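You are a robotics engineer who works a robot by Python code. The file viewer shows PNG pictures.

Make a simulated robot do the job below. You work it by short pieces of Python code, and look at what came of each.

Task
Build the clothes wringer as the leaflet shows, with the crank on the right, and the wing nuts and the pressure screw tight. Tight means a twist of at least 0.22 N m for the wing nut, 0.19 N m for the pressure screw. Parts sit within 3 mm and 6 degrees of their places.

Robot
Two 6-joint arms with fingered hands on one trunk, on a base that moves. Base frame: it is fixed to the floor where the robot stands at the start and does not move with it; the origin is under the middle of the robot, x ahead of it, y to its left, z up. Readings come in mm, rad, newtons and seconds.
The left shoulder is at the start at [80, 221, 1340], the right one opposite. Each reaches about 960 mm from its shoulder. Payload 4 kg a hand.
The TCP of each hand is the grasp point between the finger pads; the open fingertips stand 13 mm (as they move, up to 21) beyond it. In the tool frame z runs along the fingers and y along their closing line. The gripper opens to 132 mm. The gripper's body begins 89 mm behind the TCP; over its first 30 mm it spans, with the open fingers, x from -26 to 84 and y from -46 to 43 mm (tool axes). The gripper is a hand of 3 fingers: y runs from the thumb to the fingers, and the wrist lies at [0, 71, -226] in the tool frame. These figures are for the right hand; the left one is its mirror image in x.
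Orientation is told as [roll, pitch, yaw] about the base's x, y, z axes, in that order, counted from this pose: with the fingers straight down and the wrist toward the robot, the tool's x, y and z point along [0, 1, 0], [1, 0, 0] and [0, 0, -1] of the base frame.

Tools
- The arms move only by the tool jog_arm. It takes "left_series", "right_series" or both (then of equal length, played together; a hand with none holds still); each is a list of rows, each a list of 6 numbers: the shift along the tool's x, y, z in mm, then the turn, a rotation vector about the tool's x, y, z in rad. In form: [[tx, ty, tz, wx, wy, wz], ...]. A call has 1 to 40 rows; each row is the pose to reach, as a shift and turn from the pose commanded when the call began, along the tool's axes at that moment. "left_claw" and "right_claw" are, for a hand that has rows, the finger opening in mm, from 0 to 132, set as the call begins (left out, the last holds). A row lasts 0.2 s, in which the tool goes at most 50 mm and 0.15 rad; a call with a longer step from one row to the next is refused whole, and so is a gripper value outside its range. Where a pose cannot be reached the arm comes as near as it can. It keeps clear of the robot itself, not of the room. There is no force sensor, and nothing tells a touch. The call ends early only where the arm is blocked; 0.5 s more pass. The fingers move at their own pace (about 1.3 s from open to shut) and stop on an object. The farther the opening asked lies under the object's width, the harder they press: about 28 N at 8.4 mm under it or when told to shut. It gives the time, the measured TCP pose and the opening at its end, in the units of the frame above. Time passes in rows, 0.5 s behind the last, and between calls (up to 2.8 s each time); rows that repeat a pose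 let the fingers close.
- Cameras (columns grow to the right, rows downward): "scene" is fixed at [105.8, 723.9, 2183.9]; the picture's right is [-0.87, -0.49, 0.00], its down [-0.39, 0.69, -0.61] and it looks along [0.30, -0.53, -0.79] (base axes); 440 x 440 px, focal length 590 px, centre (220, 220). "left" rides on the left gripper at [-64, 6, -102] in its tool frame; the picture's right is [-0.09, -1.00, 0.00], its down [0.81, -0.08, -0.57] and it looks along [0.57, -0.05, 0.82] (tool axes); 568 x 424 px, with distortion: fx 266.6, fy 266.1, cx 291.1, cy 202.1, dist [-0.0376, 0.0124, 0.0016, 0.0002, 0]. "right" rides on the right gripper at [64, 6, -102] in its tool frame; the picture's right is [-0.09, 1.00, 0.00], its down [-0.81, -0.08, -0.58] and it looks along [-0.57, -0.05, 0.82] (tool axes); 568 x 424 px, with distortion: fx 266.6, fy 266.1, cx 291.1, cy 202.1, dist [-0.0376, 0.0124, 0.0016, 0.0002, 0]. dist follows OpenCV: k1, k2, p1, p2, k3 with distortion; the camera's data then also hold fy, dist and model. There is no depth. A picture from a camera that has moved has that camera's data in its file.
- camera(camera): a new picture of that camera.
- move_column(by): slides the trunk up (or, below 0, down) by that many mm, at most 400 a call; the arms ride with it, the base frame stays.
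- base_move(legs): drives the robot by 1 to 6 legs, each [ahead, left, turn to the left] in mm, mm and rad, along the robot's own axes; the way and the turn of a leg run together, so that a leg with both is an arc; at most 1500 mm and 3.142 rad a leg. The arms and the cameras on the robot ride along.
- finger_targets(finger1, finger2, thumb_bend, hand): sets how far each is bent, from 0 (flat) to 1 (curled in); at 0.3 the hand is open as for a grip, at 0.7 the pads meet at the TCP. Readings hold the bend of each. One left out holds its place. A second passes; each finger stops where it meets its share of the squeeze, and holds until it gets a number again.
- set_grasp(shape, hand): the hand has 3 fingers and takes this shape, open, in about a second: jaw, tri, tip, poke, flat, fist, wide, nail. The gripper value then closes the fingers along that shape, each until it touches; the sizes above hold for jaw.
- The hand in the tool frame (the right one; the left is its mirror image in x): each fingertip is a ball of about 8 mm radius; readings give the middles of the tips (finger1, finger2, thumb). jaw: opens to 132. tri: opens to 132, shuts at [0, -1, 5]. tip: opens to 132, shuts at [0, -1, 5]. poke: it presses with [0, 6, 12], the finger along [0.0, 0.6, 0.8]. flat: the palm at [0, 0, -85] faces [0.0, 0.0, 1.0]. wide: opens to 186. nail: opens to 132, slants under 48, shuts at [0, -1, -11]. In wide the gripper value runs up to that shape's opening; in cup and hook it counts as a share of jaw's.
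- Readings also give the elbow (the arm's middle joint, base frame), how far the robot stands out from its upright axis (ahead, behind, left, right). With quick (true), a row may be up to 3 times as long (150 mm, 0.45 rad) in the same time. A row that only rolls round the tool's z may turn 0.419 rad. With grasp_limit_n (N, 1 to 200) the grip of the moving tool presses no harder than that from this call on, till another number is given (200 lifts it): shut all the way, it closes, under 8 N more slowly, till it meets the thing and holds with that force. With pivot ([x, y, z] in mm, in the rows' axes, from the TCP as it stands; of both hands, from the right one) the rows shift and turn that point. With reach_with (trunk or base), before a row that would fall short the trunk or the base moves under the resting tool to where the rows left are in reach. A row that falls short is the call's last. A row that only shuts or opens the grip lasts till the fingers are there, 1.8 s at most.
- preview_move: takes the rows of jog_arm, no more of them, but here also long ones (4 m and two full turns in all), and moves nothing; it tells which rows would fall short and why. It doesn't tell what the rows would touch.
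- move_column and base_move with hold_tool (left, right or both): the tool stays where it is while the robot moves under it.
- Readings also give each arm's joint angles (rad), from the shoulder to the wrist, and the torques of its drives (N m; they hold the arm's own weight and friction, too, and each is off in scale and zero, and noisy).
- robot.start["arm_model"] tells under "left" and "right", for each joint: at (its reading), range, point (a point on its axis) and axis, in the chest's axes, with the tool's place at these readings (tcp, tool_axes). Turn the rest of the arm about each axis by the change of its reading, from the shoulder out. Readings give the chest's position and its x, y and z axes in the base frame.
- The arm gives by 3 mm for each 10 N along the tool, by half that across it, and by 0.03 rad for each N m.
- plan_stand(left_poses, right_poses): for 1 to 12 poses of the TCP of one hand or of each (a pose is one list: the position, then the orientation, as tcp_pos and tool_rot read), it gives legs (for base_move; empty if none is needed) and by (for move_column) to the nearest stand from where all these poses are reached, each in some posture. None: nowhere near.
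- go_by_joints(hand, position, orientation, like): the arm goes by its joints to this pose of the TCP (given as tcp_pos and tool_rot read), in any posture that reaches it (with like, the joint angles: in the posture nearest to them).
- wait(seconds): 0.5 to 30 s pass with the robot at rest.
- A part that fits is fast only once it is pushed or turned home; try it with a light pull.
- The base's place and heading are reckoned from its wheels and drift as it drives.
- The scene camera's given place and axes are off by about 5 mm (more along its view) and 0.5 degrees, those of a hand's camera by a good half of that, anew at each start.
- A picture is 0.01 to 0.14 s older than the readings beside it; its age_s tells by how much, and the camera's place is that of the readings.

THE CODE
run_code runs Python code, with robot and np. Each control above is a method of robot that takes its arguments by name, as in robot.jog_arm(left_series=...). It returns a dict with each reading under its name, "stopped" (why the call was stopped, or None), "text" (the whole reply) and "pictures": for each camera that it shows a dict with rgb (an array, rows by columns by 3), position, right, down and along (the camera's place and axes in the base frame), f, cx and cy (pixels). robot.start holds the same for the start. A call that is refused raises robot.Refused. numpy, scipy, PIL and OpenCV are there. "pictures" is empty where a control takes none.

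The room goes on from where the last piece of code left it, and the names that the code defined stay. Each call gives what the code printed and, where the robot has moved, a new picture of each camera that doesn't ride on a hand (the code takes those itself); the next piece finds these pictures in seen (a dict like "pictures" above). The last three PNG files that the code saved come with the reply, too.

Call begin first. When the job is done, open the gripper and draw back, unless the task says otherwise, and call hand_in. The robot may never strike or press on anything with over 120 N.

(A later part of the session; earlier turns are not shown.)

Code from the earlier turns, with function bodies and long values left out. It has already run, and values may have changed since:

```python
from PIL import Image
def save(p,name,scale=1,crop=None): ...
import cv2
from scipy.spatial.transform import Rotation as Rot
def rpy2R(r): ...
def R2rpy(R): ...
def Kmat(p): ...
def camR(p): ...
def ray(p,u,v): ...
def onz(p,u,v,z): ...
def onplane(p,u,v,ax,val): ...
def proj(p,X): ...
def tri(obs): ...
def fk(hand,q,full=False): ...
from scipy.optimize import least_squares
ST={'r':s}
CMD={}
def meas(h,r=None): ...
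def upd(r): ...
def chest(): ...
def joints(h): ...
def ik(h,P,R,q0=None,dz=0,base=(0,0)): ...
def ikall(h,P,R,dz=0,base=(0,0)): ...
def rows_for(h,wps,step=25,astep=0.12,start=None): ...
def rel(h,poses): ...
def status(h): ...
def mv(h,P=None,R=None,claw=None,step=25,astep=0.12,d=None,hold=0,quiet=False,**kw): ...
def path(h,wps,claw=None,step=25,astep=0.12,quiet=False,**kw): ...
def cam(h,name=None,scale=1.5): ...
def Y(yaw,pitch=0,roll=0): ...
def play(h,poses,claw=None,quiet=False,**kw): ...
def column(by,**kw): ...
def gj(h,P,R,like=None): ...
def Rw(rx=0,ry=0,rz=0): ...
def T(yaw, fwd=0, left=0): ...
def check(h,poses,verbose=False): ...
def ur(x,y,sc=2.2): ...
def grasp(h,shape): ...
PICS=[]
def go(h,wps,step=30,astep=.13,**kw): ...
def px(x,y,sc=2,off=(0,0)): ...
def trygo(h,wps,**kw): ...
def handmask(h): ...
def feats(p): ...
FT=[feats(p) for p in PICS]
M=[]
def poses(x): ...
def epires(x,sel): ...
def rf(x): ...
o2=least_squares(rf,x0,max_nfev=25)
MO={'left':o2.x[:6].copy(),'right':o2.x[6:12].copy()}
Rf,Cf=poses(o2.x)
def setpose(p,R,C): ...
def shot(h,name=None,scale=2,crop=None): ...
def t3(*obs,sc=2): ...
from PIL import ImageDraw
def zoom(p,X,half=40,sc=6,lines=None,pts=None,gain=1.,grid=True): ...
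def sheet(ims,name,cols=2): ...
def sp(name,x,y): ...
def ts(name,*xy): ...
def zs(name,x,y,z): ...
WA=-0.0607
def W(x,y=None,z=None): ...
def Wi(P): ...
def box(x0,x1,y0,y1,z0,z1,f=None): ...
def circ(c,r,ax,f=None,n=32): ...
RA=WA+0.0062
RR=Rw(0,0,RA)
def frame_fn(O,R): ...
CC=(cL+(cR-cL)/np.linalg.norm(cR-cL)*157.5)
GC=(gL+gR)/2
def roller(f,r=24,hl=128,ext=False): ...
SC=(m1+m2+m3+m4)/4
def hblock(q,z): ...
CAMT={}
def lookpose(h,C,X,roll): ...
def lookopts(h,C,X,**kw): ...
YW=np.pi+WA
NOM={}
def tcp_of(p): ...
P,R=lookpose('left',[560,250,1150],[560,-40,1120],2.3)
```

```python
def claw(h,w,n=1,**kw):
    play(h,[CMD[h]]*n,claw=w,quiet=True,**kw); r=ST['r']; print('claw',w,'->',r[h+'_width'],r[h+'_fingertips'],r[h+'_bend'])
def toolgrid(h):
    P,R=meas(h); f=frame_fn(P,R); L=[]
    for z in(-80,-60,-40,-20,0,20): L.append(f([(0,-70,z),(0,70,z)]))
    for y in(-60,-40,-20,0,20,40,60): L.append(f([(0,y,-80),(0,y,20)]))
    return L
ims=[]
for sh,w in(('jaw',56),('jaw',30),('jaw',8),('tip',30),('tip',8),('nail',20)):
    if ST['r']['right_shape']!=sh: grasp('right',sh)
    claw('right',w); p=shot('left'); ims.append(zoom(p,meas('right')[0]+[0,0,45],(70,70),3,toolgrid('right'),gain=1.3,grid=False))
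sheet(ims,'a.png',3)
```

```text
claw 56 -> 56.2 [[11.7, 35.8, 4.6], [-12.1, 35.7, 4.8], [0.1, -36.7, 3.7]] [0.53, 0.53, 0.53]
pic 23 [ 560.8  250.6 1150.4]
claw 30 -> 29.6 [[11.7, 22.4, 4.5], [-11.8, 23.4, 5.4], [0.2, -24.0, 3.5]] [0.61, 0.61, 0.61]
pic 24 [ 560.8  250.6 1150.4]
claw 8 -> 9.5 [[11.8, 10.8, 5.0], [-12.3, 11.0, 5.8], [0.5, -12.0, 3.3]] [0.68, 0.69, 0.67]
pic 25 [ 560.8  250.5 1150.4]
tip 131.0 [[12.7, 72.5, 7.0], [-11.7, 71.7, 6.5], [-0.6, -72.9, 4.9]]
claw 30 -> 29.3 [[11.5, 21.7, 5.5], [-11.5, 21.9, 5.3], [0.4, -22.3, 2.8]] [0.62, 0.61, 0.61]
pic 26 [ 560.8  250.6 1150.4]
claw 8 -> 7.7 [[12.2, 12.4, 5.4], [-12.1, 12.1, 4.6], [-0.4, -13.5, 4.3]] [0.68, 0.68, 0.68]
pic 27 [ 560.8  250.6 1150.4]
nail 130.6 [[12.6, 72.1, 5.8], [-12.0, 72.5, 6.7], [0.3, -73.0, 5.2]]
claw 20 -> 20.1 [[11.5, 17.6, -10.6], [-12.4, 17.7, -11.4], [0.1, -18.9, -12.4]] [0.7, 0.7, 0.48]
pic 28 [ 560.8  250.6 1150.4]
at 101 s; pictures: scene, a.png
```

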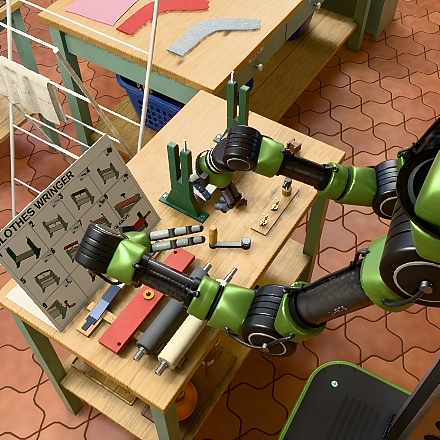

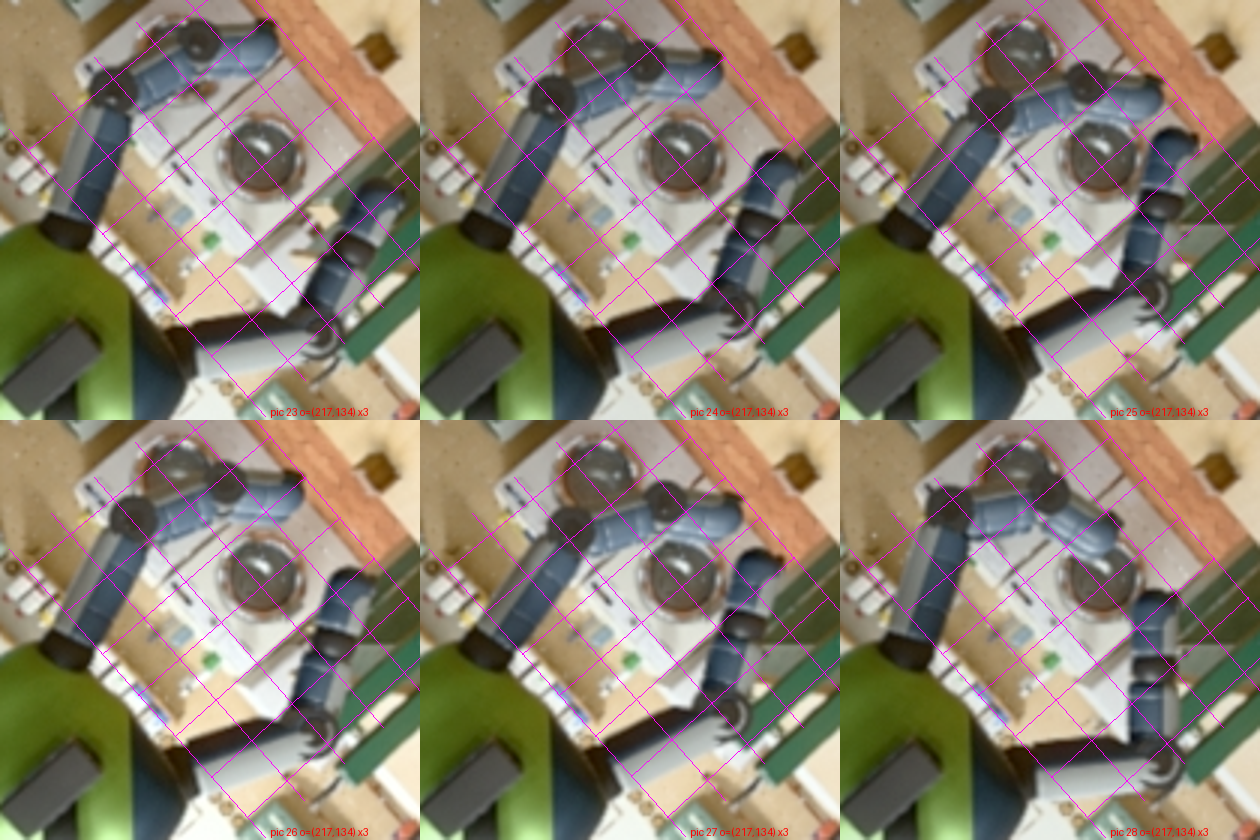

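```python
def Rnom(h):
    M_=np.array([[-0.091,-0.996,0],[0.815,-0.075,-0.574],[0.571,-0.053,0.819]]) if h=='left' else np.array([[-0.091,0.996,0],[-0.815,-0.075,-0.574],[-0.571,-0.053,0.819]])
    U,_,V=np.linalg.svd(M_.T); return U@V
for h,sx in(('left',-1),('right',1)):
    tc=np.array([64.*sx,6,-102]); Rc=Rnom(h); NOM[h]=(tc,Rc); CAMT[h]=(tc+Rc@MO[h][:3],Rc@Rot.from_rotvec(MO[h][3:]/1000).as_matrix())
    E=np.array([np.r_[p['tcp'][1].T@(tcp_of(p)[0]-p['tcp'][0]),1000*Rot.from_matrix(p['tcp'][1].T@tcp_of(p)[1]).as_rotvec()] for p in PICS if p['hand']==h]); print(h,E.mean(0),E.std(0))
    E=np.array([np.r_[p['cmd'][1].T@(tcp_of(p)[0]-p['cmd'][0]),1000*Rot.from_matrix(p['cmd'][1].T@tcp_of(p)[1]).as_rotvec()] for p in PICS if p['hand']==h]); print(h,E.mean(0),E.std(0))
def rect(p,O,ea,eb,ar,br,sc=4,gain=1.,step=10,lines=None,grid=True):
    # picture laid on the plane O+a*ea+b*eb ; a to the right, b upward
    if isinstance(p,int): p=PICS[p]
    a=ar[0]+(np.arange(int((ar[1]-ar[0])*sc))+.5)/sc; b=br[1]-(np.arange(int((br[1]-br[0])*sc))+.5)/sc
    A,B=np.meshgrid(a,b); X=np.array(O,float)+A[...,None]*np.array(ea,float)+B[...,None]*np.array(eb,float)
    Yc=(X-p['position'])@camR(p); z=np.maximum(Yc[...,2],1); x=Yc[...,0]/z;y=Yc[...,1]/z; r2=x*x+y*y
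    k1,k2,p1,p2,_=p.get('dist',np.zeros(5)); g=1+k1*r2+k2*r2*r2
    u=(x*g+2*p1*x*y+p2*(r2+2*x*x))*p['f']+p['cx']; v=(y*g+p1*(r2+2*y*y)+2*p2*x*y)*p.get('fy',p['f'])+p['cy']
    arr=cv2.remap(p['rgb'],u.astype(np.float32),v.astype(np.float32),cv2.INTER_CUBIC)
    im=Image.fromarray(np.clip(255*(arr/255.)**(1/gain),0,255).astype(np.uint8)); d=ImageDraw.Draw(im,'RGBA')
    fx=lambda a_:(a_-ar[0])*sc-.5; fy=lambda b_:(br[1]-b_)*sc-.5
    for t in range(int(np.ceil(ar[0]/step))*step,int(ar[1])+1,step):
        d.line([(fx(t),0),(fx(t),im.height if grid else 8)],fill=(255,0,255,150 if t==0 else 60)); d.text((fx(t)+2,0),str(t),fill=(0,0,255,255))
    for t in range(int(np.ceil(br[0]/step))*step,int(br[1])+1,step):
        d.line([(0,fy(t)),(im.width if grid else 8,fy(t))],fill=(255,0,255,150 if t==0 else 60)); d.text((1,fy(t)+1),str(t),fill=(0,0,255,255))
    n=np.cross(ea,eb)
    for L in (lines or []):
        L=np.array(L,float); D=L-p['position']; tt=((np.array(O)-p['position'])@n)/(D@n); Q=p['position']+D*tt[:,None]-O
        d.line([(fx(q@np.array(ea)),fy(q@np.array(eb))) for q in Q],fill=(0,255,255,255))
    d.text((im.width-50,im.height-12),f"pic {p.get('id')}",fill=(255,0,0,255))
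    return im
P,R=CMD['right']; P=P+[0,0,-1.5]
sheet([rect(i,P+R[:,0]*6,R[:,1],-R[:,2],(-75,75),(-25,95),4,1.3) for i in(23,24,25,28)],'a.png')
```

```text
left [ 0.163 -0.604 -0.354  0.213  1.484 -1.336] [0.549 0.765 0.659 0.637 1.584 1.162]
left [ 0.412 -1.197 -0.275  1.002  2.103 -1.022] [1.434 0.801 1.157 1.832 1.755 2.699]
right [-0.524 -0.064  0.086  0.339 -1.231  0.802] [0.536 0.719 0.815 1.098 1.887 1.528]
right [-0.547  0.108 -0.113 -0.836 -1.138  1.188] [1.02  0.999 0.709 2.749 2.325 2.561]
at 101 s; pictures: a.png
```

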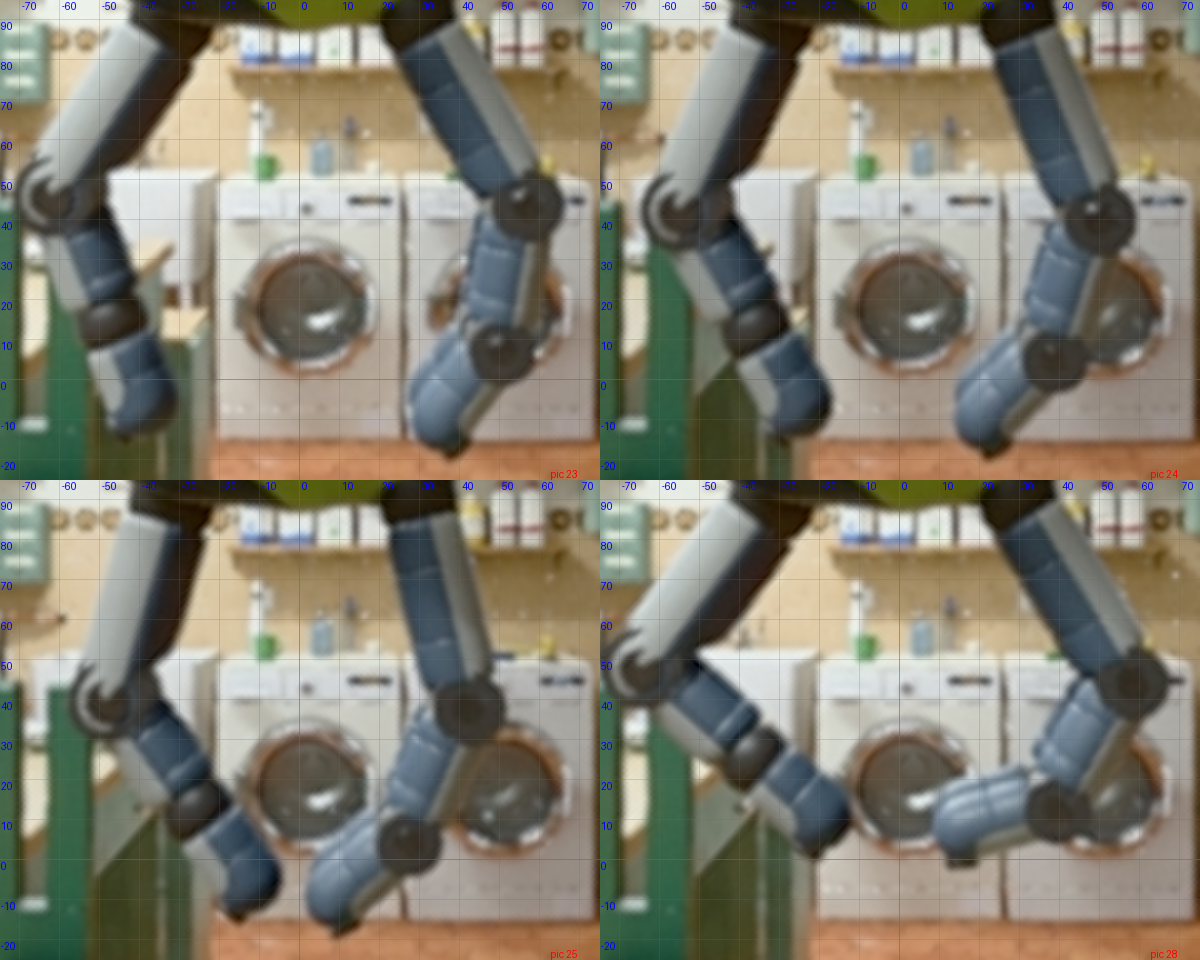

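```python
good=np.abs(epires(o2.x,np.ones(len(M),bool)))<0.7
par={}
def find(a):
    while par.setdefault(a,a)!=a: par[a]=par[par[a]]; a=par[a]
    return a
for (i,ii,j,jj),g in zip(M,good):
    if g: par[find((i,ii))]=find((j,jj))
tr={}
for a in list(par): tr.setdefault(find(a),[]).append(a)
MX=[];MD=[];MI=[];MS=[]
for t in tr.values():
    if len(set(i for i,_ in t))<3: continue
    rs=np.array([Rf[i]@FT[i][2][ii] for i,ii in t]); rs/=np.linalg.norm(rs,axis=1)[:,None]; os_=np.array([Cf[i] for i,_ in t])
    A=np.eye(3)[None]-rs[:,:,None]*rs[:,None,:]; X=np.linalg.solve(A.sum(0)+1e-9*np.eye(3),np.einsum('nij,nj->i',A,os_))
    D=X-os_; dist=np.linalg.norm(D,axis=1); err=np.linalg.norm(D/dist[:,None]-rs,axis=1)*266
    if err.max()<0.9 and np.arccos(np.clip((rs@rs.T).min(),-1,1))>0.07:
        for i,ii in t: MD.append(FT[i][1][ii]); MI.append(len(MX))
        MX.append(X)
MX=np.array(MX);MD=np.array(MD);MI=np.array(MI); print(len(MX),len(MD))
near=(MX[:,0]>400)&(MX[:,0]<760)&(np.abs(MX[:,2]-840)<4)&(MX[:,1]>-580)&(MX[:,1]<380)
A=np.c_[MX[near,:2]-[600,-100],np.ones(near.sum())]; print(near.sum(),np.linalg.lstsq(A,MX[near,2],rcond=None)[0]*[1000,1000,1],np.median(MX[near,2]))
def locate(p,gate=14,sig=(3,.006),apply=False,verbose=True):
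    f=p.get('ft') or feats(p); p['ft']=f; R=camR(p); C=np.array(p['position'])
    Yc=(MX-C)@R; vis=(Yc[:,2]>50)&(np.abs(Yc[:,0])<1.2*Yc[:,2])&(np.abs(Yc[:,1])<.95*Yc[:,2])
    di=np.where(vis[MI])[0]; n=Yc[MI[di],:2]/Yc[MI[di],2:]
    D=np.sqrt(np.maximum(2-2*f[1]@MD[di].T,0)); G=np.linalg.norm(f[2][:,None,:2]-n[None],axis=2)*266; D[G>gate]=9
    j=D.argmin(1); ok=D[np.arange(len(D)),j]<.42
    X=MX[MI[di[j[ok]]]]; nn=f[2][ok,:2]; dist=np.linalg.norm(X-C,axis=1); wgt=np.where(dist>1300,.5,1.)
    def res(x):
        Y_=(X-C-x[:3])@(Rot.from_rotvec(x[3:]/1000).as_matrix()@R); return (Y_[:,:2]/Y_[:,2:]-nn)*266*wgt[:,None]
    x=np.zeros(6); pr=np.r_[[sig[0]]*3,[sig[1]*1000]*3]
    for fs in(4,1.5,.5):
        def ff(x):
            r=res(x); e=np.linalg.norm(r,axis=1)+1e-9; return np.r_[(r*(fs*np.sqrt(np.log1p((e/fs)**2))/e)[:,None]).ravel()/.4,x/pr]
        o=least_squares(ff,x); x=o.x
    e=np.linalg.norm(res(x),axis=1); inl=e<1
    sd=np.sqrt(np.diag(np.linalg.inv(o.jac.T@o.jac)))
    if verbose: print(f"locate pic {p['id']}: n={inl.sum()}/{len(e)} near={(inl&(dist<700)).sum()} dC={x[:3].round(1)} dR(mrad)={x[3:].round(1)} sd={sd.round(1)}")
    Rn_=Rot.from_rotvec(x[3:]/1000).as_matrix()@R
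    if apply: setpose(p,Rn_,C+x[:3])
    return x,inl.sum()
for i in(23,24,25): locate(PICS[i])
p=shot('right','r0.png'); locate(p)
```

```text
1652 7126
181 [  0.03   -1.678 839.909] 840.0525090082384
locate pic 23: n=32/60 near=32 dC=[ 0.5 -1.1  1. ] dR(mrad)=[ 2.6  1.2 -0.7] sd=[1.  0.6 0.9 1.8 1.9 1.5]
locate pic 24: n=29/56 near=29 dC=[ 0.4 -1.1  1. ] dR(mrad)=[ 3.3 -0.6 -2.4] sd=[1.  0.6 0.9 1.9 2.  1.6]
locate pic 25: n=28/54 near=28 dC=[ 0.6 -1.   0.4] dR(mrad)=[ 2.  -0.1 -2.4] sd=[0.9 0.6 0.9 1.9 2.  1.5]
pic 29 [ 550.  -105.4 1181.7]
locate pic 29: n=155/223 near=130 dC=[-0.8 -0.1 -1. ] dR(mrad)=[ 0.4 -0.3 -0.6] sd=[0.3 0.2 0.2 0.6 0.6 0.5]
at 101 s; pictures: r0.png
```

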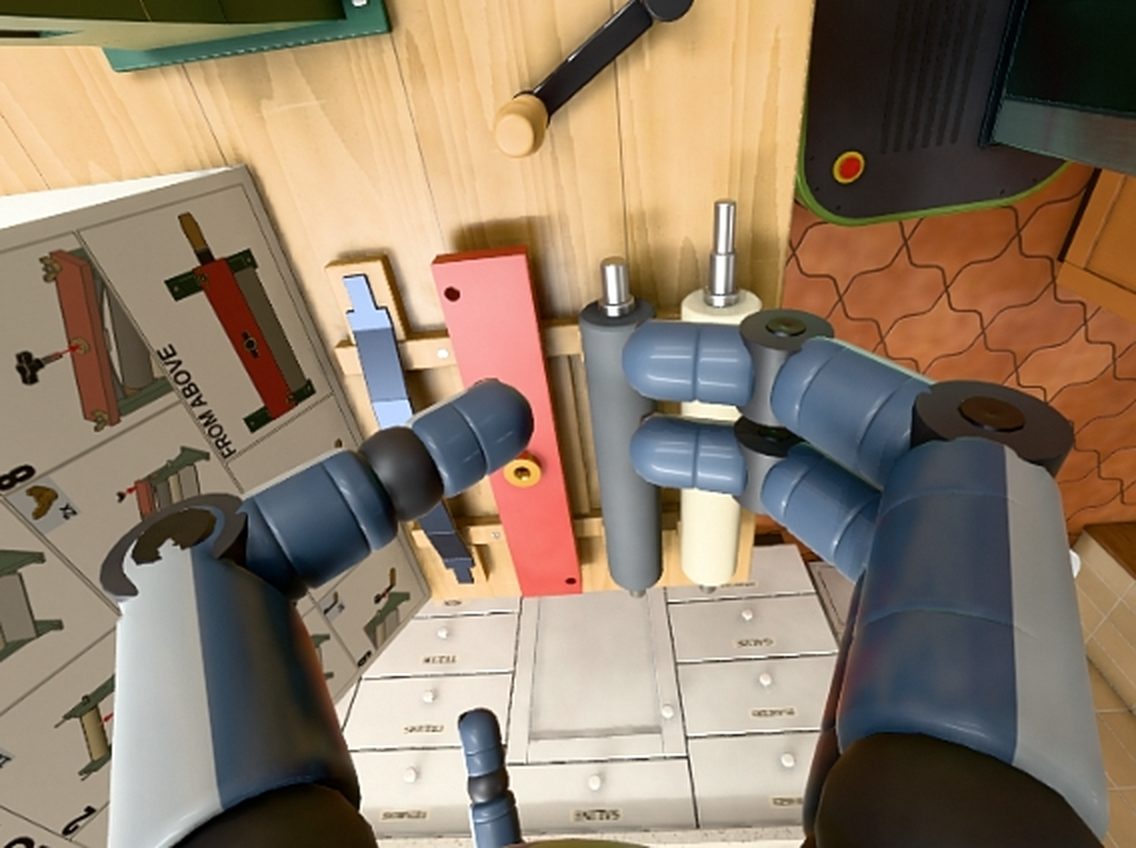

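```python
def toolpic(p):
    # the same picture with the camera placed in the tool frame
    q=dict(p); tc,Rc=CAMT[p['hand']]; q['position']=tc; q['right'],q['down'],q['along']=Rc.T; return q
def ball(p,X,r=8):
    v=np.array(X,float)-p['position']; v/=np.linalg.norm(v); a=np.cross(v,[1,.3,.2]);a/=np.linalg.norm(a);b=np.cross(v,a); t=np.linspace(0,2*np.pi,33)[:,None]
    return np.array(X)+r*(np.cos(t)*a+np.sin(t)*b)
ims=[]
for sh,w in(('nail',20),('jaw',8),('jaw',46)):
    if ST['r']['right_shape']!=sh: grasp('right',sh)
    claw('right',w); q=toolpic(shot('right')); ims.append(zoom(q,[0,0,0],(110,60),4,[ball(q,t) for t in q['tips']],pts=[[0,0,0]]))
sheet(ims,'a.png',1)
```

```text
claw 20 -> 20.7 [[11.7, 17.9, -11.3], [-12.4, 17.7, -11.4], [0.1, -18.9, -12.4]] [0.7, 0.7, 0.48]
pic 30 [ 550.  -105.5 1181.7]
jaw 130.1 [[11.6, 70.0, 6.3], [-12.2, 69.6, 5.4], [0.2, -73.5, 5.7]]
claw 8 -> 7.0 [[11.5, 10.8, 4.7], [-10.9, 11.0, 5.0], [-0.1, -12.2, 3.8]] [0.68, 0.68, 0.68]
pic 31 [ 550.  -105.4 1181.8]
claw 46 -> 45.0 [[11.9, 30.9, 5.2], [-12.3, 30.8, 5.9], [-0.2, -31.7, 5.1]] [0.56, 0.56, 0.57]
pic 32 [ 550.  -105.5 1181.7]
at 106 s; pictures: scene, a.png
```

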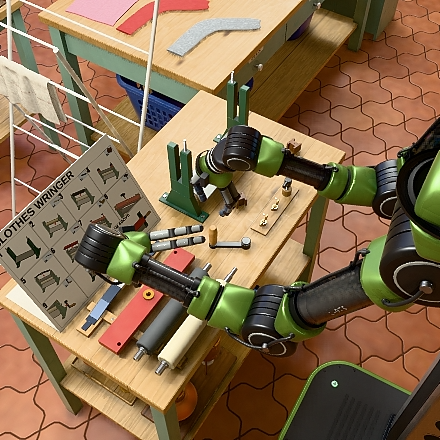

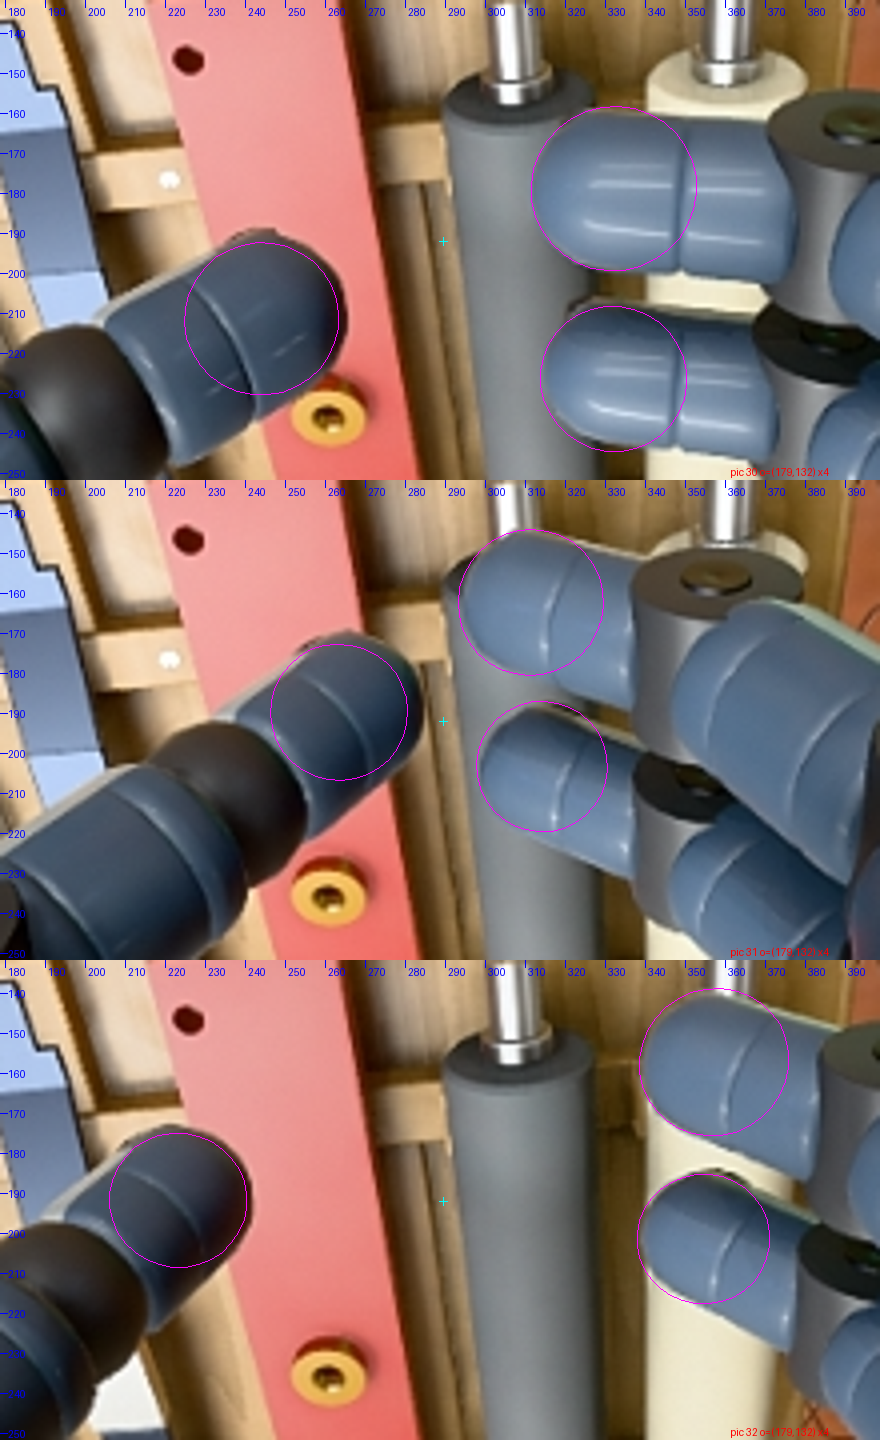

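```python
def G(a,fwd=0,left=0,yaw=np.pi): return Rw(0,0,a)@T(yaw,fwd,left)
def feas(h,poses,base,cz,q0=None):
    q=joints(h) if q0 is None else q0; out=[]
    for P,R in poses:
        q,e,m=ik(h,P,R,q,dz=cz-chest()[0][2],base=base); out.append(f"{m:.2f}/{q[3]:.1f}" if e<2e-3 else 'X')
    return out
ps=[(CC,G(RA,.5)),(CC+[0,0,100],G(RA,.5)),(GC,G(RA)),(GC+[0,0,100],G(RA)),([520,0,1150],G(RA)),([520,-280,1170],G(RA)),(W(0,0,320),G(WA)),(W(0,0,126),G(WA)),(SC,G(RA)),(W(-105,444,25),G(RA))]
for base in[(30,-150),(30,-200),(60,-200),(60,-160)]:
    for cz in(1300,1380,1450):
        print(base,cz,feas('right',ps,base,cz))
print(onz(PICS[29],*px(797,170),200),onz(PICS[29],*px(900,222),200),tri([(PICS[29],*px(849,166)),(PICS[0],*px(240,254)),(PICS[16],*px(661,471))]))
```

```text
(30, -150) 1300 ['0.65/1.2', '0.54/1.4', '0.66/0.9', '0.46/1.0', 'X', 'X', 'X', '0.03/1.6', 'X', 'X']
(30, -150) 1380 ['0.67/0.9', '0.63/1.2', '0.50/0.5', '0.61/0.9', '0.04/1.8', 'X', '0.00/1.7', '0.06/1.5', 'X', 'X']
(30, -150) 1450 ['0.46/0.5', '0.67/1.0', 'X', '0.65/0.7', '0.17/1.8', '0.02/2.3', '0.02/1.6', '0.09/1.4', 'X', 'X']
(30, -200) 1300 ['0.64/0.9', '0.57/1.1', 'X', '0.59/0.6', 'X', 'X', '0.04/1.6', '0.11/1.6', 'X', 'X']
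(30, -200) 1380 ['0.37/0.4', '0.64/0.9', 'X', '0.31/0.3', '0.09/1.6', 'X', '0.06/1.6', '0.14/1.5', 'X', 'X']
(30, -200) 1450 ['X', '0.61/0.6', 'X', 'X', 'X', 'X', 'X', 'X', 'X', 'X']
(60, -200) 1300 ['0.60/0.9', '0.52/1.1', '0.54/0.6', '0.50/0.8', 'X', 'X', '0.03/1.7', '0.11/1.7', 'X', 'X']
(60, -200) 1380 ['0.54/0.6', '0.60/1.0', 'X', '0.61/0.6', '0.04/1.7', 'X', '0.06/1.7', '0.15/1.6', 'X', 'X']
(60, -200) 1450 ['X', '0.60/0.7', 'X', 'X', 'X', 'X', 'X', 'X', 'X', 'X']
(60, -160) 1300 ['0.60/1.2', '0.50/1.4', '0.60/0.9', '0.41/1.1', 'X', 'X', 'X', '0.05/1.7', 'X', 'X']
(60, -160) 1380 ['0.62/0.9', '0.58/1.2', '0.61/0.6', '0.56/1.0', '0.00/1.8', 'X', '0.01/1.8', '0.08/1.6', 'X', 'X']
(60, -160) 1450 ['0.47/0.5', '0.62/1.0', 'X', '0.72/0.8', '0.13/1.8', 'X', '0.03/1.8', '0.11/1.5', 'X', 'X']
[214.38 141.37 200.  ] [ 20.225 260.89  200.   ] (array([150.254, 133.357, 259.761]), [array([0.2, 0.3]), array([-0.3,  0.1]), array([-0.3, -0.3])])
at 106 s; pictures: none, as the robot has not moved
```

```python
TC=[np.eye(3),np.zeros(3)]   # map = TC[0]@odom+TC[1]
def meas(h,r=None):
    r=r or ST['r']; return TC[0]@np.array(r[h+'_tcp_pos'],float)+TC[1],TC[0]@rpy2R(r[h+'_tool_rot'])
def chest():
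    r=ST['r']; return TC[0]@np.array(r['chest position'],float)+TC[1],TC[0]@np.array(r['chest axes'],float).T
def gj(h,P,R,like=None):
    a=dict(hand=h,position=[float(x) for x in TC[0].T@(np.array(P,float)-TC[1])],orientation=[float(x) for x in R2rpy(TC[0].T@R)])
    if like is not None: a['like']=[float(x) for x in like]
    r=upd(robot.go_by_joints(**a)); CMD[h]=(np.array(P,float),R)
    if r['stopped']: CMD[h]=meas(h)
    status(h)
def shot(h,name=None,scale=2,crop=None,loc=False):
    p=cam(h); p['hand']=h; p['tcp']=meas(h); p['cmd']=CMD[h]; p['id']=len(PICS); p['tips']=np.array(ST['r'][h+'_fingertips']); p['q']=joints(h); PICS.append(p)
    R=TC[0]@camR(p); C=TC[0]@p['position']+TC[1]; p['nom']=(R,C)
    setpose(p,R@Rot.from_rotvec(MO[h][3:]/1000).as_matrix(),C+R@MO[h][:3])
    if loc: locate(p,apply=True)
    if name: save(p,name,scale,crop)
    print('pic',p['id'],np.round(p['position'],1)); return p
def toolof(p):  # tool pose from the (refined) camera pose
    tc,Rc=CAMT[p['hand']]; R=camR(p)@Rc.T; return p['position']-R@tc,R
def drift(pics,apply=True):
    # planar correction from located pictures
    A=[];b=[]
    for p in pics:
        C=np.array(p['position']); x,n=locate(p,gate=30,sig=(15,.03))
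        if n<25: continue
        A+=[[1,0,-(C[1]+200)],[0,1,C[0]-600],[0,0,400]]; b+=[x[0],x[1],400*x[5]/1000]
    sol=np.linalg.lstsq(np.array(A,float),np.array(b),rcond=None)[0]; print('drift at (600,-200):',sol*[1,1,1000],'res',(np.array(A)@sol-b).round(1))
    if apply:
        Rd=Rw(0,0,sol[2]); c=np.array([600,-200,0.]); td=c-Rd@c+[sol[0],sol[1],0]
        TC[0],TC[1]=Rd@TC[0],Rd@TC[1]+td
        for h in CMD: CMD[h]=(Rd@CMD[h][0]+td,Rd@CMD[h][1])
        for p in pics: setpose(p,Rd@camR(p),Rd@p['position']+td)
def drive(legs):
    c0,C0=chest(); r=upd(robot.base_move(legs=legs)); print(r['stopped'],r['robot x, y, heading'],r['stands out'])
    r=upd(robot.wait(seconds=.5))
    for h in CMD: CMD[h]=meas(h)
def column(by,**kw):
    r=upd(robot.move_column(by=float(by),**kw)); st=r['stopped']; r=upd(robot.wait(seconds=.5))
    for h in('left','right'): CMD[h]=meas(h)
    print(st,r['chest position'],r['trunk travel left (down, up)'])
def colto(z,**kw): column(z-chest()[0][2],**kw)
go('left',[([520,330,1180],T(-2.5,0,-.4)),([480,520,1200],T(-1.9,0.2,0))])
go('right',[([520,0,1120],G(RA,.3))],claw=56)
drive([[45,-200,0]])
grasp('right','wide')
pa=shot('right','r0.png'); pb=shot('left'); drift([pa,pb])
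```

```text
ok min margin 0.21 end q [ 0.61  0.24  0.    2.07 -0.3  -1.57 -2.56]
[110s] left P=[ 483.3  522.7 1198.6] rpy=[ 0.19   0.063 -1.895] w=185.2 dP=[ 3.3  2.7 -1.4] dR=[-0.001 -0.    -0.001] q=[ 0.61  0.24  0.    2.06 -0.3  -1.57 -2.56] stop=None
ok min margin 0.38 end q [-0.64  0.05  0.    1.97 -0.61 -1.22 -2.48]
[111s] right P=[ 520.2   -0.7 1120.8] rpy=[-0.003  0.302  3.086] w=54.6 dP=[ 0.2 -0.7  0.8] dR=[ 0.003 -0.002 -0.   ] q=[-0.64  0.04  0.    1.99 -0.61 -1.22 -2.48] stop=None
None [46.6, -206.4, 0.0] [576.0, 290.0, 635.0, 318.0]
wide 185.4 [[11.7, 100.2, -10.7], [-11.9, 99.6, -10.3], [0.5, -101.1, -12.6]]
pic 33 [ 525.  -272.2 1215.6]
pic 34 [ 443.6  329.6 1287.7]
locate pic 33: n=312/397 near=251 dC=[-1.9  1.5 -0.9] dR(mrad)=[ 0.5 -0.1  1.6] sd=[0.2 0.2 0.3 0.5 0.4 0.3]
locate pic 34: n=249/330 near=229 dC=[-0.1  2.2  0.5] dR(mrad)=[-1.4  0.8  0.4] sd=[0.5 0.4 0.4 0.5 1.  0.7]
drift at (600,-200): [-1.119  1.803 -0.475] res [ 0.7  0.4 -0.8 -0.7 -0.4 -0.4]
at 115 s; pictures: scene, r0.png
```

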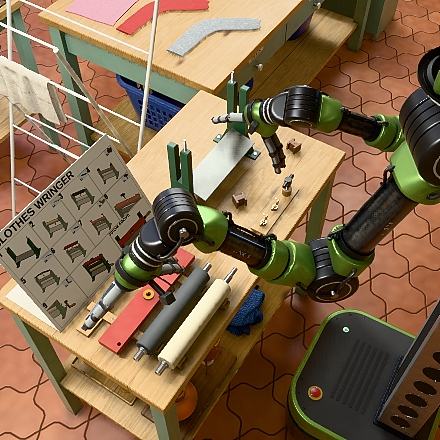

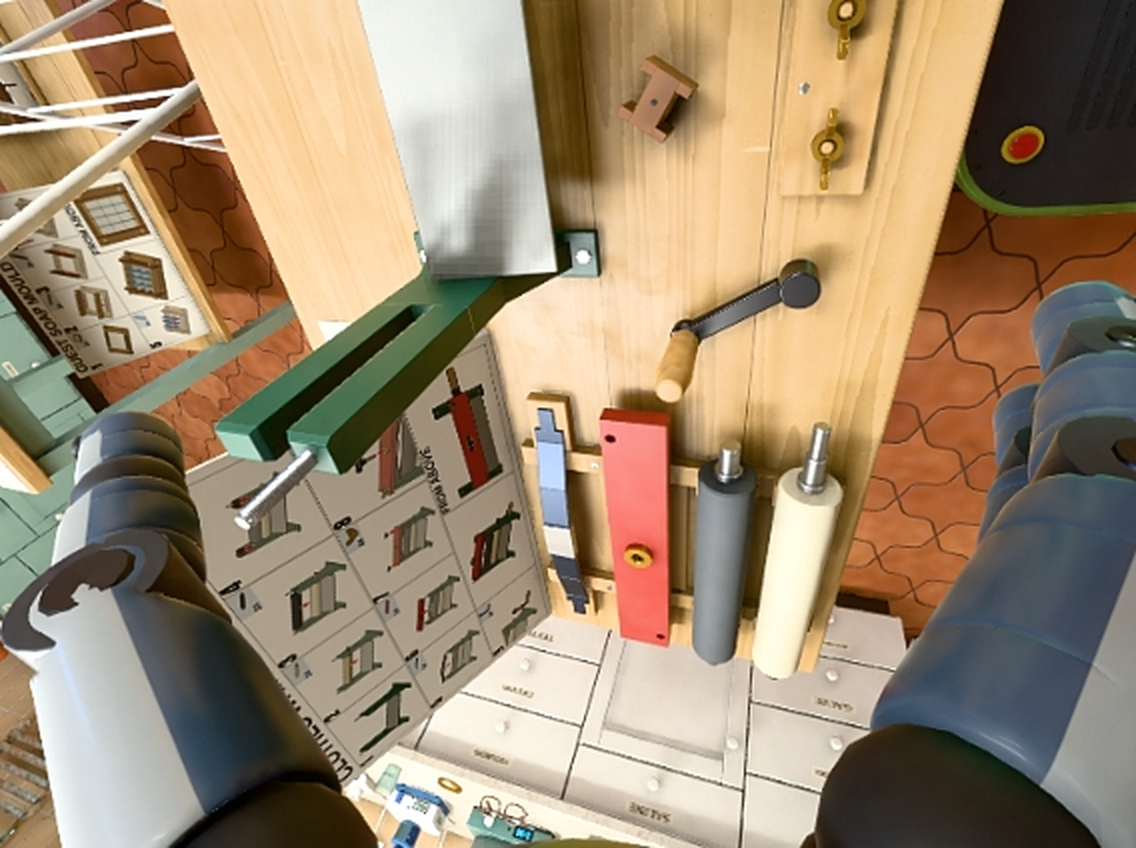

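```python
def armballs(h,q,dz=0):
    c,C=chest(); c=c+[0,0,dz]; P,T_,pp,_=fk(h,q,True); pp=pp@C.T+c; P=C@P+c; T_=C@T_
    segs=[(pp[1],pp[3],58),(pp[3],pp[4],55),(pp[4],pp[5],44),(pp[5],P+T_@[0,0,-135],44),(P+T_@[0,0,-135],P+T_@[0,0,-120],42),(P+T_@NOM[h][0],P+T_@NOM[h][0]+T_@[0,0,-15],22)]
    X=[];Rr=[]
    for a,b,r in segs:
        n=max(2,int(np.linalg.norm(b-a)/25)); X+=list(np.linspace(a,b,n)); Rr+=[r]*n
    return np.array(X),np.array(Rr)
def dbox(X,lo,hi): return np.linalg.norm(np.maximum(0,np.maximum(np.array(lo)-X,X-np.array(hi))),axis=1)
OBST={'table':([-300,-320,-900],[250,680,0]),'sideL':([-32,134,0],[32,156,288]),'sideR':([-32,-156,0],[32,-134,288]),'mid':([-70,-140,0],[32,140,100]),'rack':([-275,255,0],[0,610,65]),'small':([-240,-90,0],[-120,230,85])}
def clear(h,q,dz=0,other=None):
    X,r=armballs(h,q,dz); L=Wi(X); out={k:(dbox(L,*v)-r).min() for k,v in OBST.items()}
    a=(L[:,0]-32)*.46+L[:,2]*.89; n=-(L[:,0]-32)*.89+L[:,2]*.46
    out['leaflet']=(dbox(np.c_[a,L[:,1],n],[0,200,-150],[315,640,0])-r).min()
    o='left' if h=='right' else 'right'; X2,r2=armballs(o,joints(o) if other is None else other,dz)
    out['arm']=(np.linalg.norm(X[:,None]-X2[None],axis=2)-r[:,None]-r2[None]).min()
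    k=min(out,key=out.get); return round(out[k]),k
def check(h,poses,verbose=False,minclear=5):
    q=joints(h); mm=9; cl=(999,'')
    for i,(P,R) in enumerate(poses):
        q2,e,m=ik(h,P,R,q)
        if verbose: print(i,q2.round(2),round(e,4),round(m,2),clear(h,q2))
        if e>3e-3: print('IK fail at',i,'of',len(poses),P.round(),q2.round(2),round(e,3)); return False
        q=q2; mm=min(mm,m); cl=min(cl,clear(h,q))
    if cl[0]<minclear or mm<.03 or VERB: print('margin',round(mm,2),'clear',cl,'end q',q.round(2))
    return cl[0]>=minclear
VERB=True
dz=1340-chest()[0][2]
qr,e,m=ik('right',CC,G(RA,.5),dz=dz); print(qr.round(2),e,m)
for C in([470,560,960],[440,600,1000]):
  for o_ in lookopts('left',C,CC,dz=dz): print('   ',clear('left',o_[3],dz,qr))
```

```text
[-1.25  0.81  0.    0.69 -1.2  -1.29 -1.6 ] 2.273614351995256e-14 0.6180669424942982
at 115 s; pictures: none, as the robot has not moved
```

```python
go('left',[([250,560,1230],T(-1.2,0.,0.2))])
go('right',[([490,-100,1230],G(RA,.5))])
grasp('right','jaw')
print(clear('left',joints('left'),dz),clear('right',joints('right'),dz))
colto(1340)
go('right',[(CC+[0,-3,110],G(RA,.5))],claw=54)
p=shot('right',loc=True)
RL=roller(frame_fn(CC,RR),23,126,True)+roller(frame_fn(GC,RR),23,126)
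zoom(p,(284,212),(284,212),2,RL,pts=[CC]).save('a.png')
```

```text
margin 0.39 clear (254, 'arm') end q [ 1.24  0.39  0.    1.9  -0.48 -1.52 -2.58]
[118s] left P=[ 249.1  561.3 1232.1] rpy=[ 0.073  0.185 -1.192] w=185.2 dP=[-0.9  1.3  2.1] dR=[-0.001 -0.     0.001] q=[ 1.24  0.4   0.    1.91 -0.48 -1.53 -2.59] stop=None
margin 0.48 clear (149, 'arm') end q [-1.04  0.16  0.    2.09 -0.98 -1.46 -2.37]
[120s] right P=[ 489.  -100.5 1229.8] rpy=[0.    0.502 3.085] w=186.3 dP=[-1.  -0.5 -0.2] dR=[-0.    -0.002 -0.003] q=[-1.04  0.16  0.    2.1  -0.99 -1.47 -2.38] stop=None
jaw 132.0 [[12.6, 75.0, 4.9], [-11.7, 74.5, 4.8], [-0.3, -75.5, 4.0]]
(147, 'arm') (147, 'arm')
None [47.1, -205.6, 1340.1] [-591.0, 249.0]
margin 0.52 clear (40, 'arm') end q [-1.25  0.78  0.    1.05 -1.13 -1.42 -1.92]
[128s] right P=[497.8 161.7 990. ] rpy=[0.003 0.498 3.09 ] w=53.7 dP=[ 2.8 -1.7  0.5] dR=[-0.003  0.002  0.001] q=[-1.25  0.77  0.    1.08 -1.13 -1.43 -1.94] stop=None
locate pic 35: n=92/129 near=89 dC=[-0.4  0.6  0.4] dR(mrad)=[-3.7 -0.6 -3.8] sd=[0.4 0.7 0.8 0.9 2.1 1.5]
pic 35 [ 437.9  101.4 1076.2]
at 128 s; pictures: scene, a.png
```

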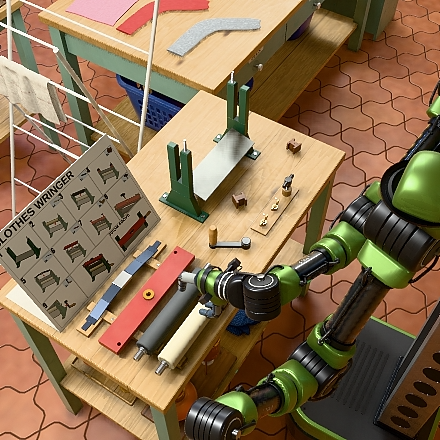

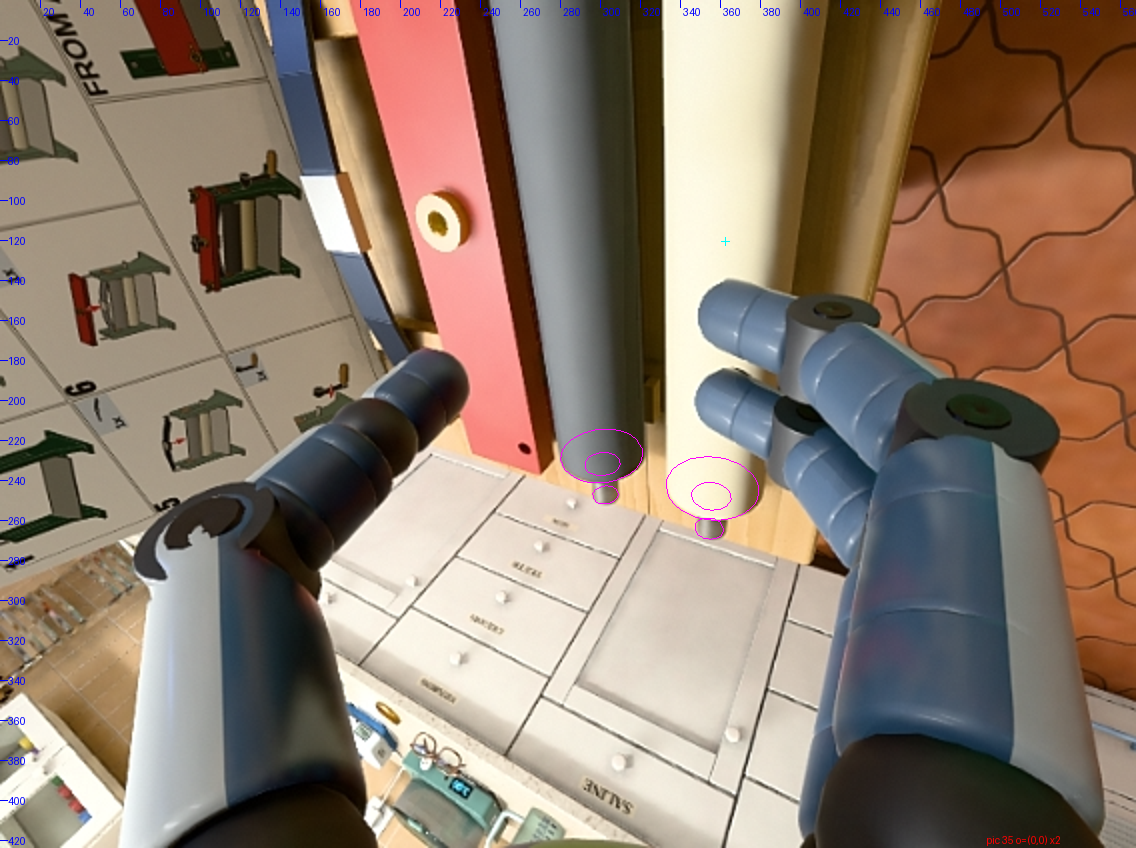

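```python
def sync(h,wait=True):
    if wait: upd(robot.wait(seconds=.5))
    CMD[h]=meas(h)
def fine(h,P,R,step=10,**kw):
    sync(h); go(h,[(P,R)],step=step,quiet=True,**kw); upd(robot.wait(seconds=.5)); status(h)
VERB=False
Rg=G(RA,.55); Pg=CC+RR@[0,-3,0]
go('right',[(Pg-Rg[:,2]*45,Rg)],step=20)
fine('right',Pg-Rg[:,2]*20,Rg)
fine('right',Pg,Rg,step=6)
p=shot('right'); a=zoom(p,Pg,(140,100),3,RL,pts=[CC])
claw('right',30); status('right')
p=shot('right'); b=zoom(p,Pg,(140,100),3,RL,pts=[CC]); sheet([a,b],'a.png',1)
```

```text
[129s] right P=[473.4 164.2 918.5] rpy=[-0.005  0.548  3.086] w=53.7 dP=[ 2.  -0.5  0.7] dR=[0.004 0.002 0.001] q=[-1.3   0.72  0.    0.93 -1.22 -1.38 -1.72] stop=None
[131s] right P=[483.5 164.5 895.5] rpy=[0.006 0.552 3.092] w=53.7 dP=[-0.9  0.5 -1. ] dR=[-0.005 -0.002  0.001] q=[-1.28  0.75  0.    0.82 -1.24 -1.34 -1.65] stop=None
[133s] right P=[494.2 163.3 879.4] rpy=[0.    0.545 3.087] w=53.7 dP=[-0.7 -0.1 -0.1] dR=[ 0.     0.005 -0.001] q=[-1.26  0.77  0.    0.74 -1.25 -1.31 -1.59] stop=None
pic 36 [431.8 101.9 962.5]
claw 30 -> 43.7 [[12.0, 30.2, 5.2], [-12.5, 30.4, 4.9], [0.4, -27.8, 3.9]] [0.57, 0.57, 0.57]
[135s] right P=[494.7 163.2 878.9] rpy=[0.    0.545 3.089] w=43.7 dP=[-0.2 -0.2 -0.6] dR=[0.    0.005 0.001] q=[-1.26  0.77  0.    0.74 -1.25 -1.3  -1.59] stop=None
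pic 37 [432.3 101.7 962. ]
at 135 s; pictures: scene, a.png
```

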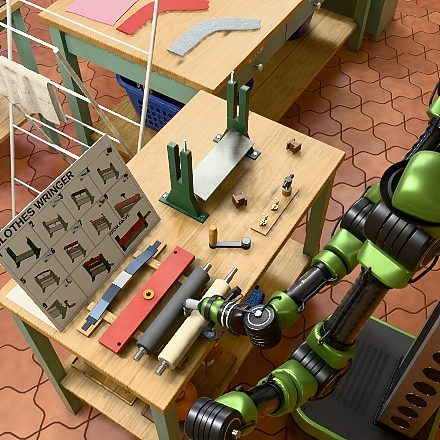

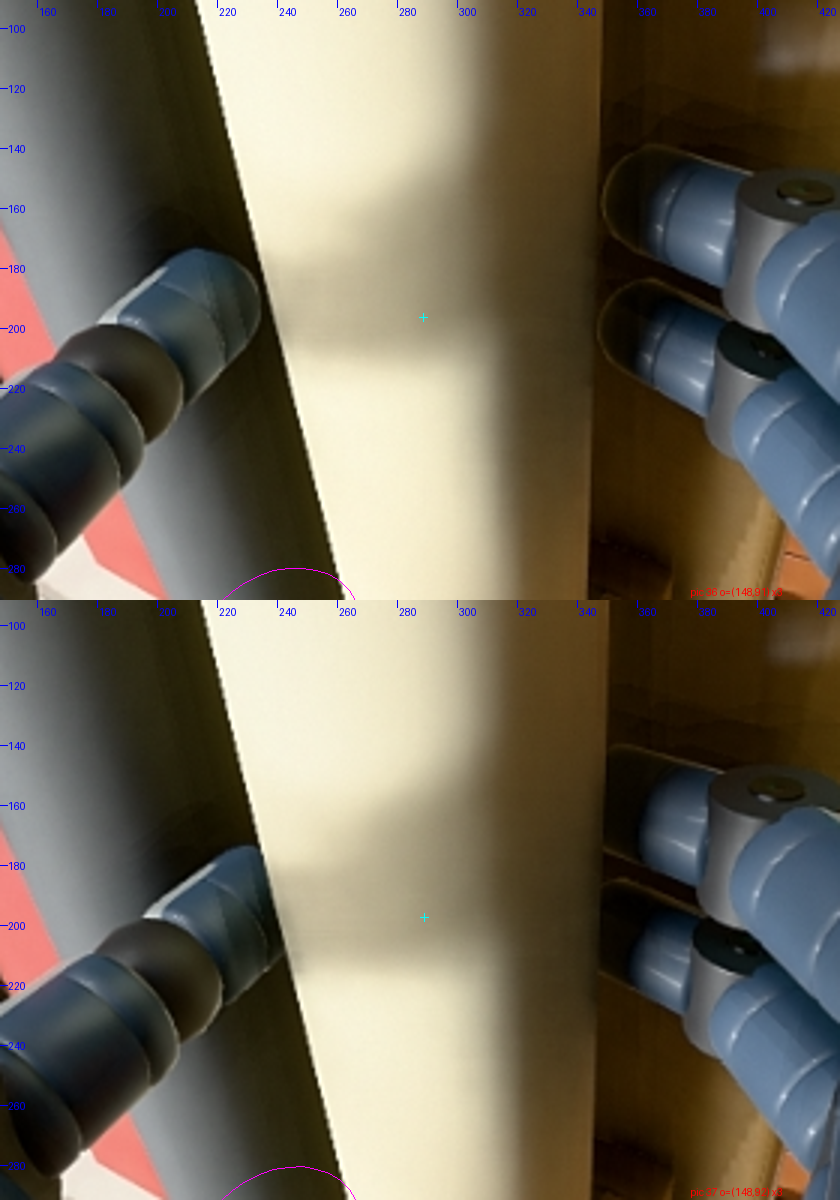

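```python
Pm,Rm=meas('right'); HELD=(Rm.T@(CC-Pm),Rm.T@RR)   # part origin and axes in the tool frame
def heldframe(P,R): return frame_fn(P+R@HELD[0],R@HELD[1])
go('right',[(CMD['right'][0]+[0,0,30],None)],step=6)
go('right',[(CMD['right'][0]+[0,0,70],None)],step=15)
print(ST['r']['right_fingertips'],ST['r']['right_joint torques'])
p=shot('right',loc=True); q=toolpic(p)
zoom(q,(284,212),(284,212),2,roller(frame_fn(*HELD),23,126,True)).save('a.png')
```

```text
[137s] right P=[493.4 163.2 911.2] rpy=[-0.001  0.551  3.087] w=43.5 dP=[-1.5 -0.2  1.7] dR=[ 0.001 -0.001 -0.   ] q=[-1.26  0.74  0.    0.87 -1.23 -1.34 -1.69] stop=None
[138s] right P=[495. 162. 981.] rpy=[-0.001  0.551  3.087] w=43.5 dP=[ 0.1 -1.4  1.5] dR=[ 0.001 -0.001 -0.   ] q=[-1.26  0.75  0.    1.07 -1.19 -1.41 -1.89] stop=None
[[12.0, 31.1, 4.9], [-12.1, 31.1, 5.1], [0.4, -27.0, 2.8]] [-0.13, 27.68, 0.91, 10.99, -2.44, 0.88, -0.04]
locate pic 38: n=100/156 near=100 dC=[-1.   1.6  0.8] dR(mrad)=[ 1.  -0.2 -1.2] sd=[0.5 1.2 1.2 1.2 3.1 2.6]
pic 38 [ 431.5  101.5 1064.7]
at 138 s; pictures: scene, a.png
```

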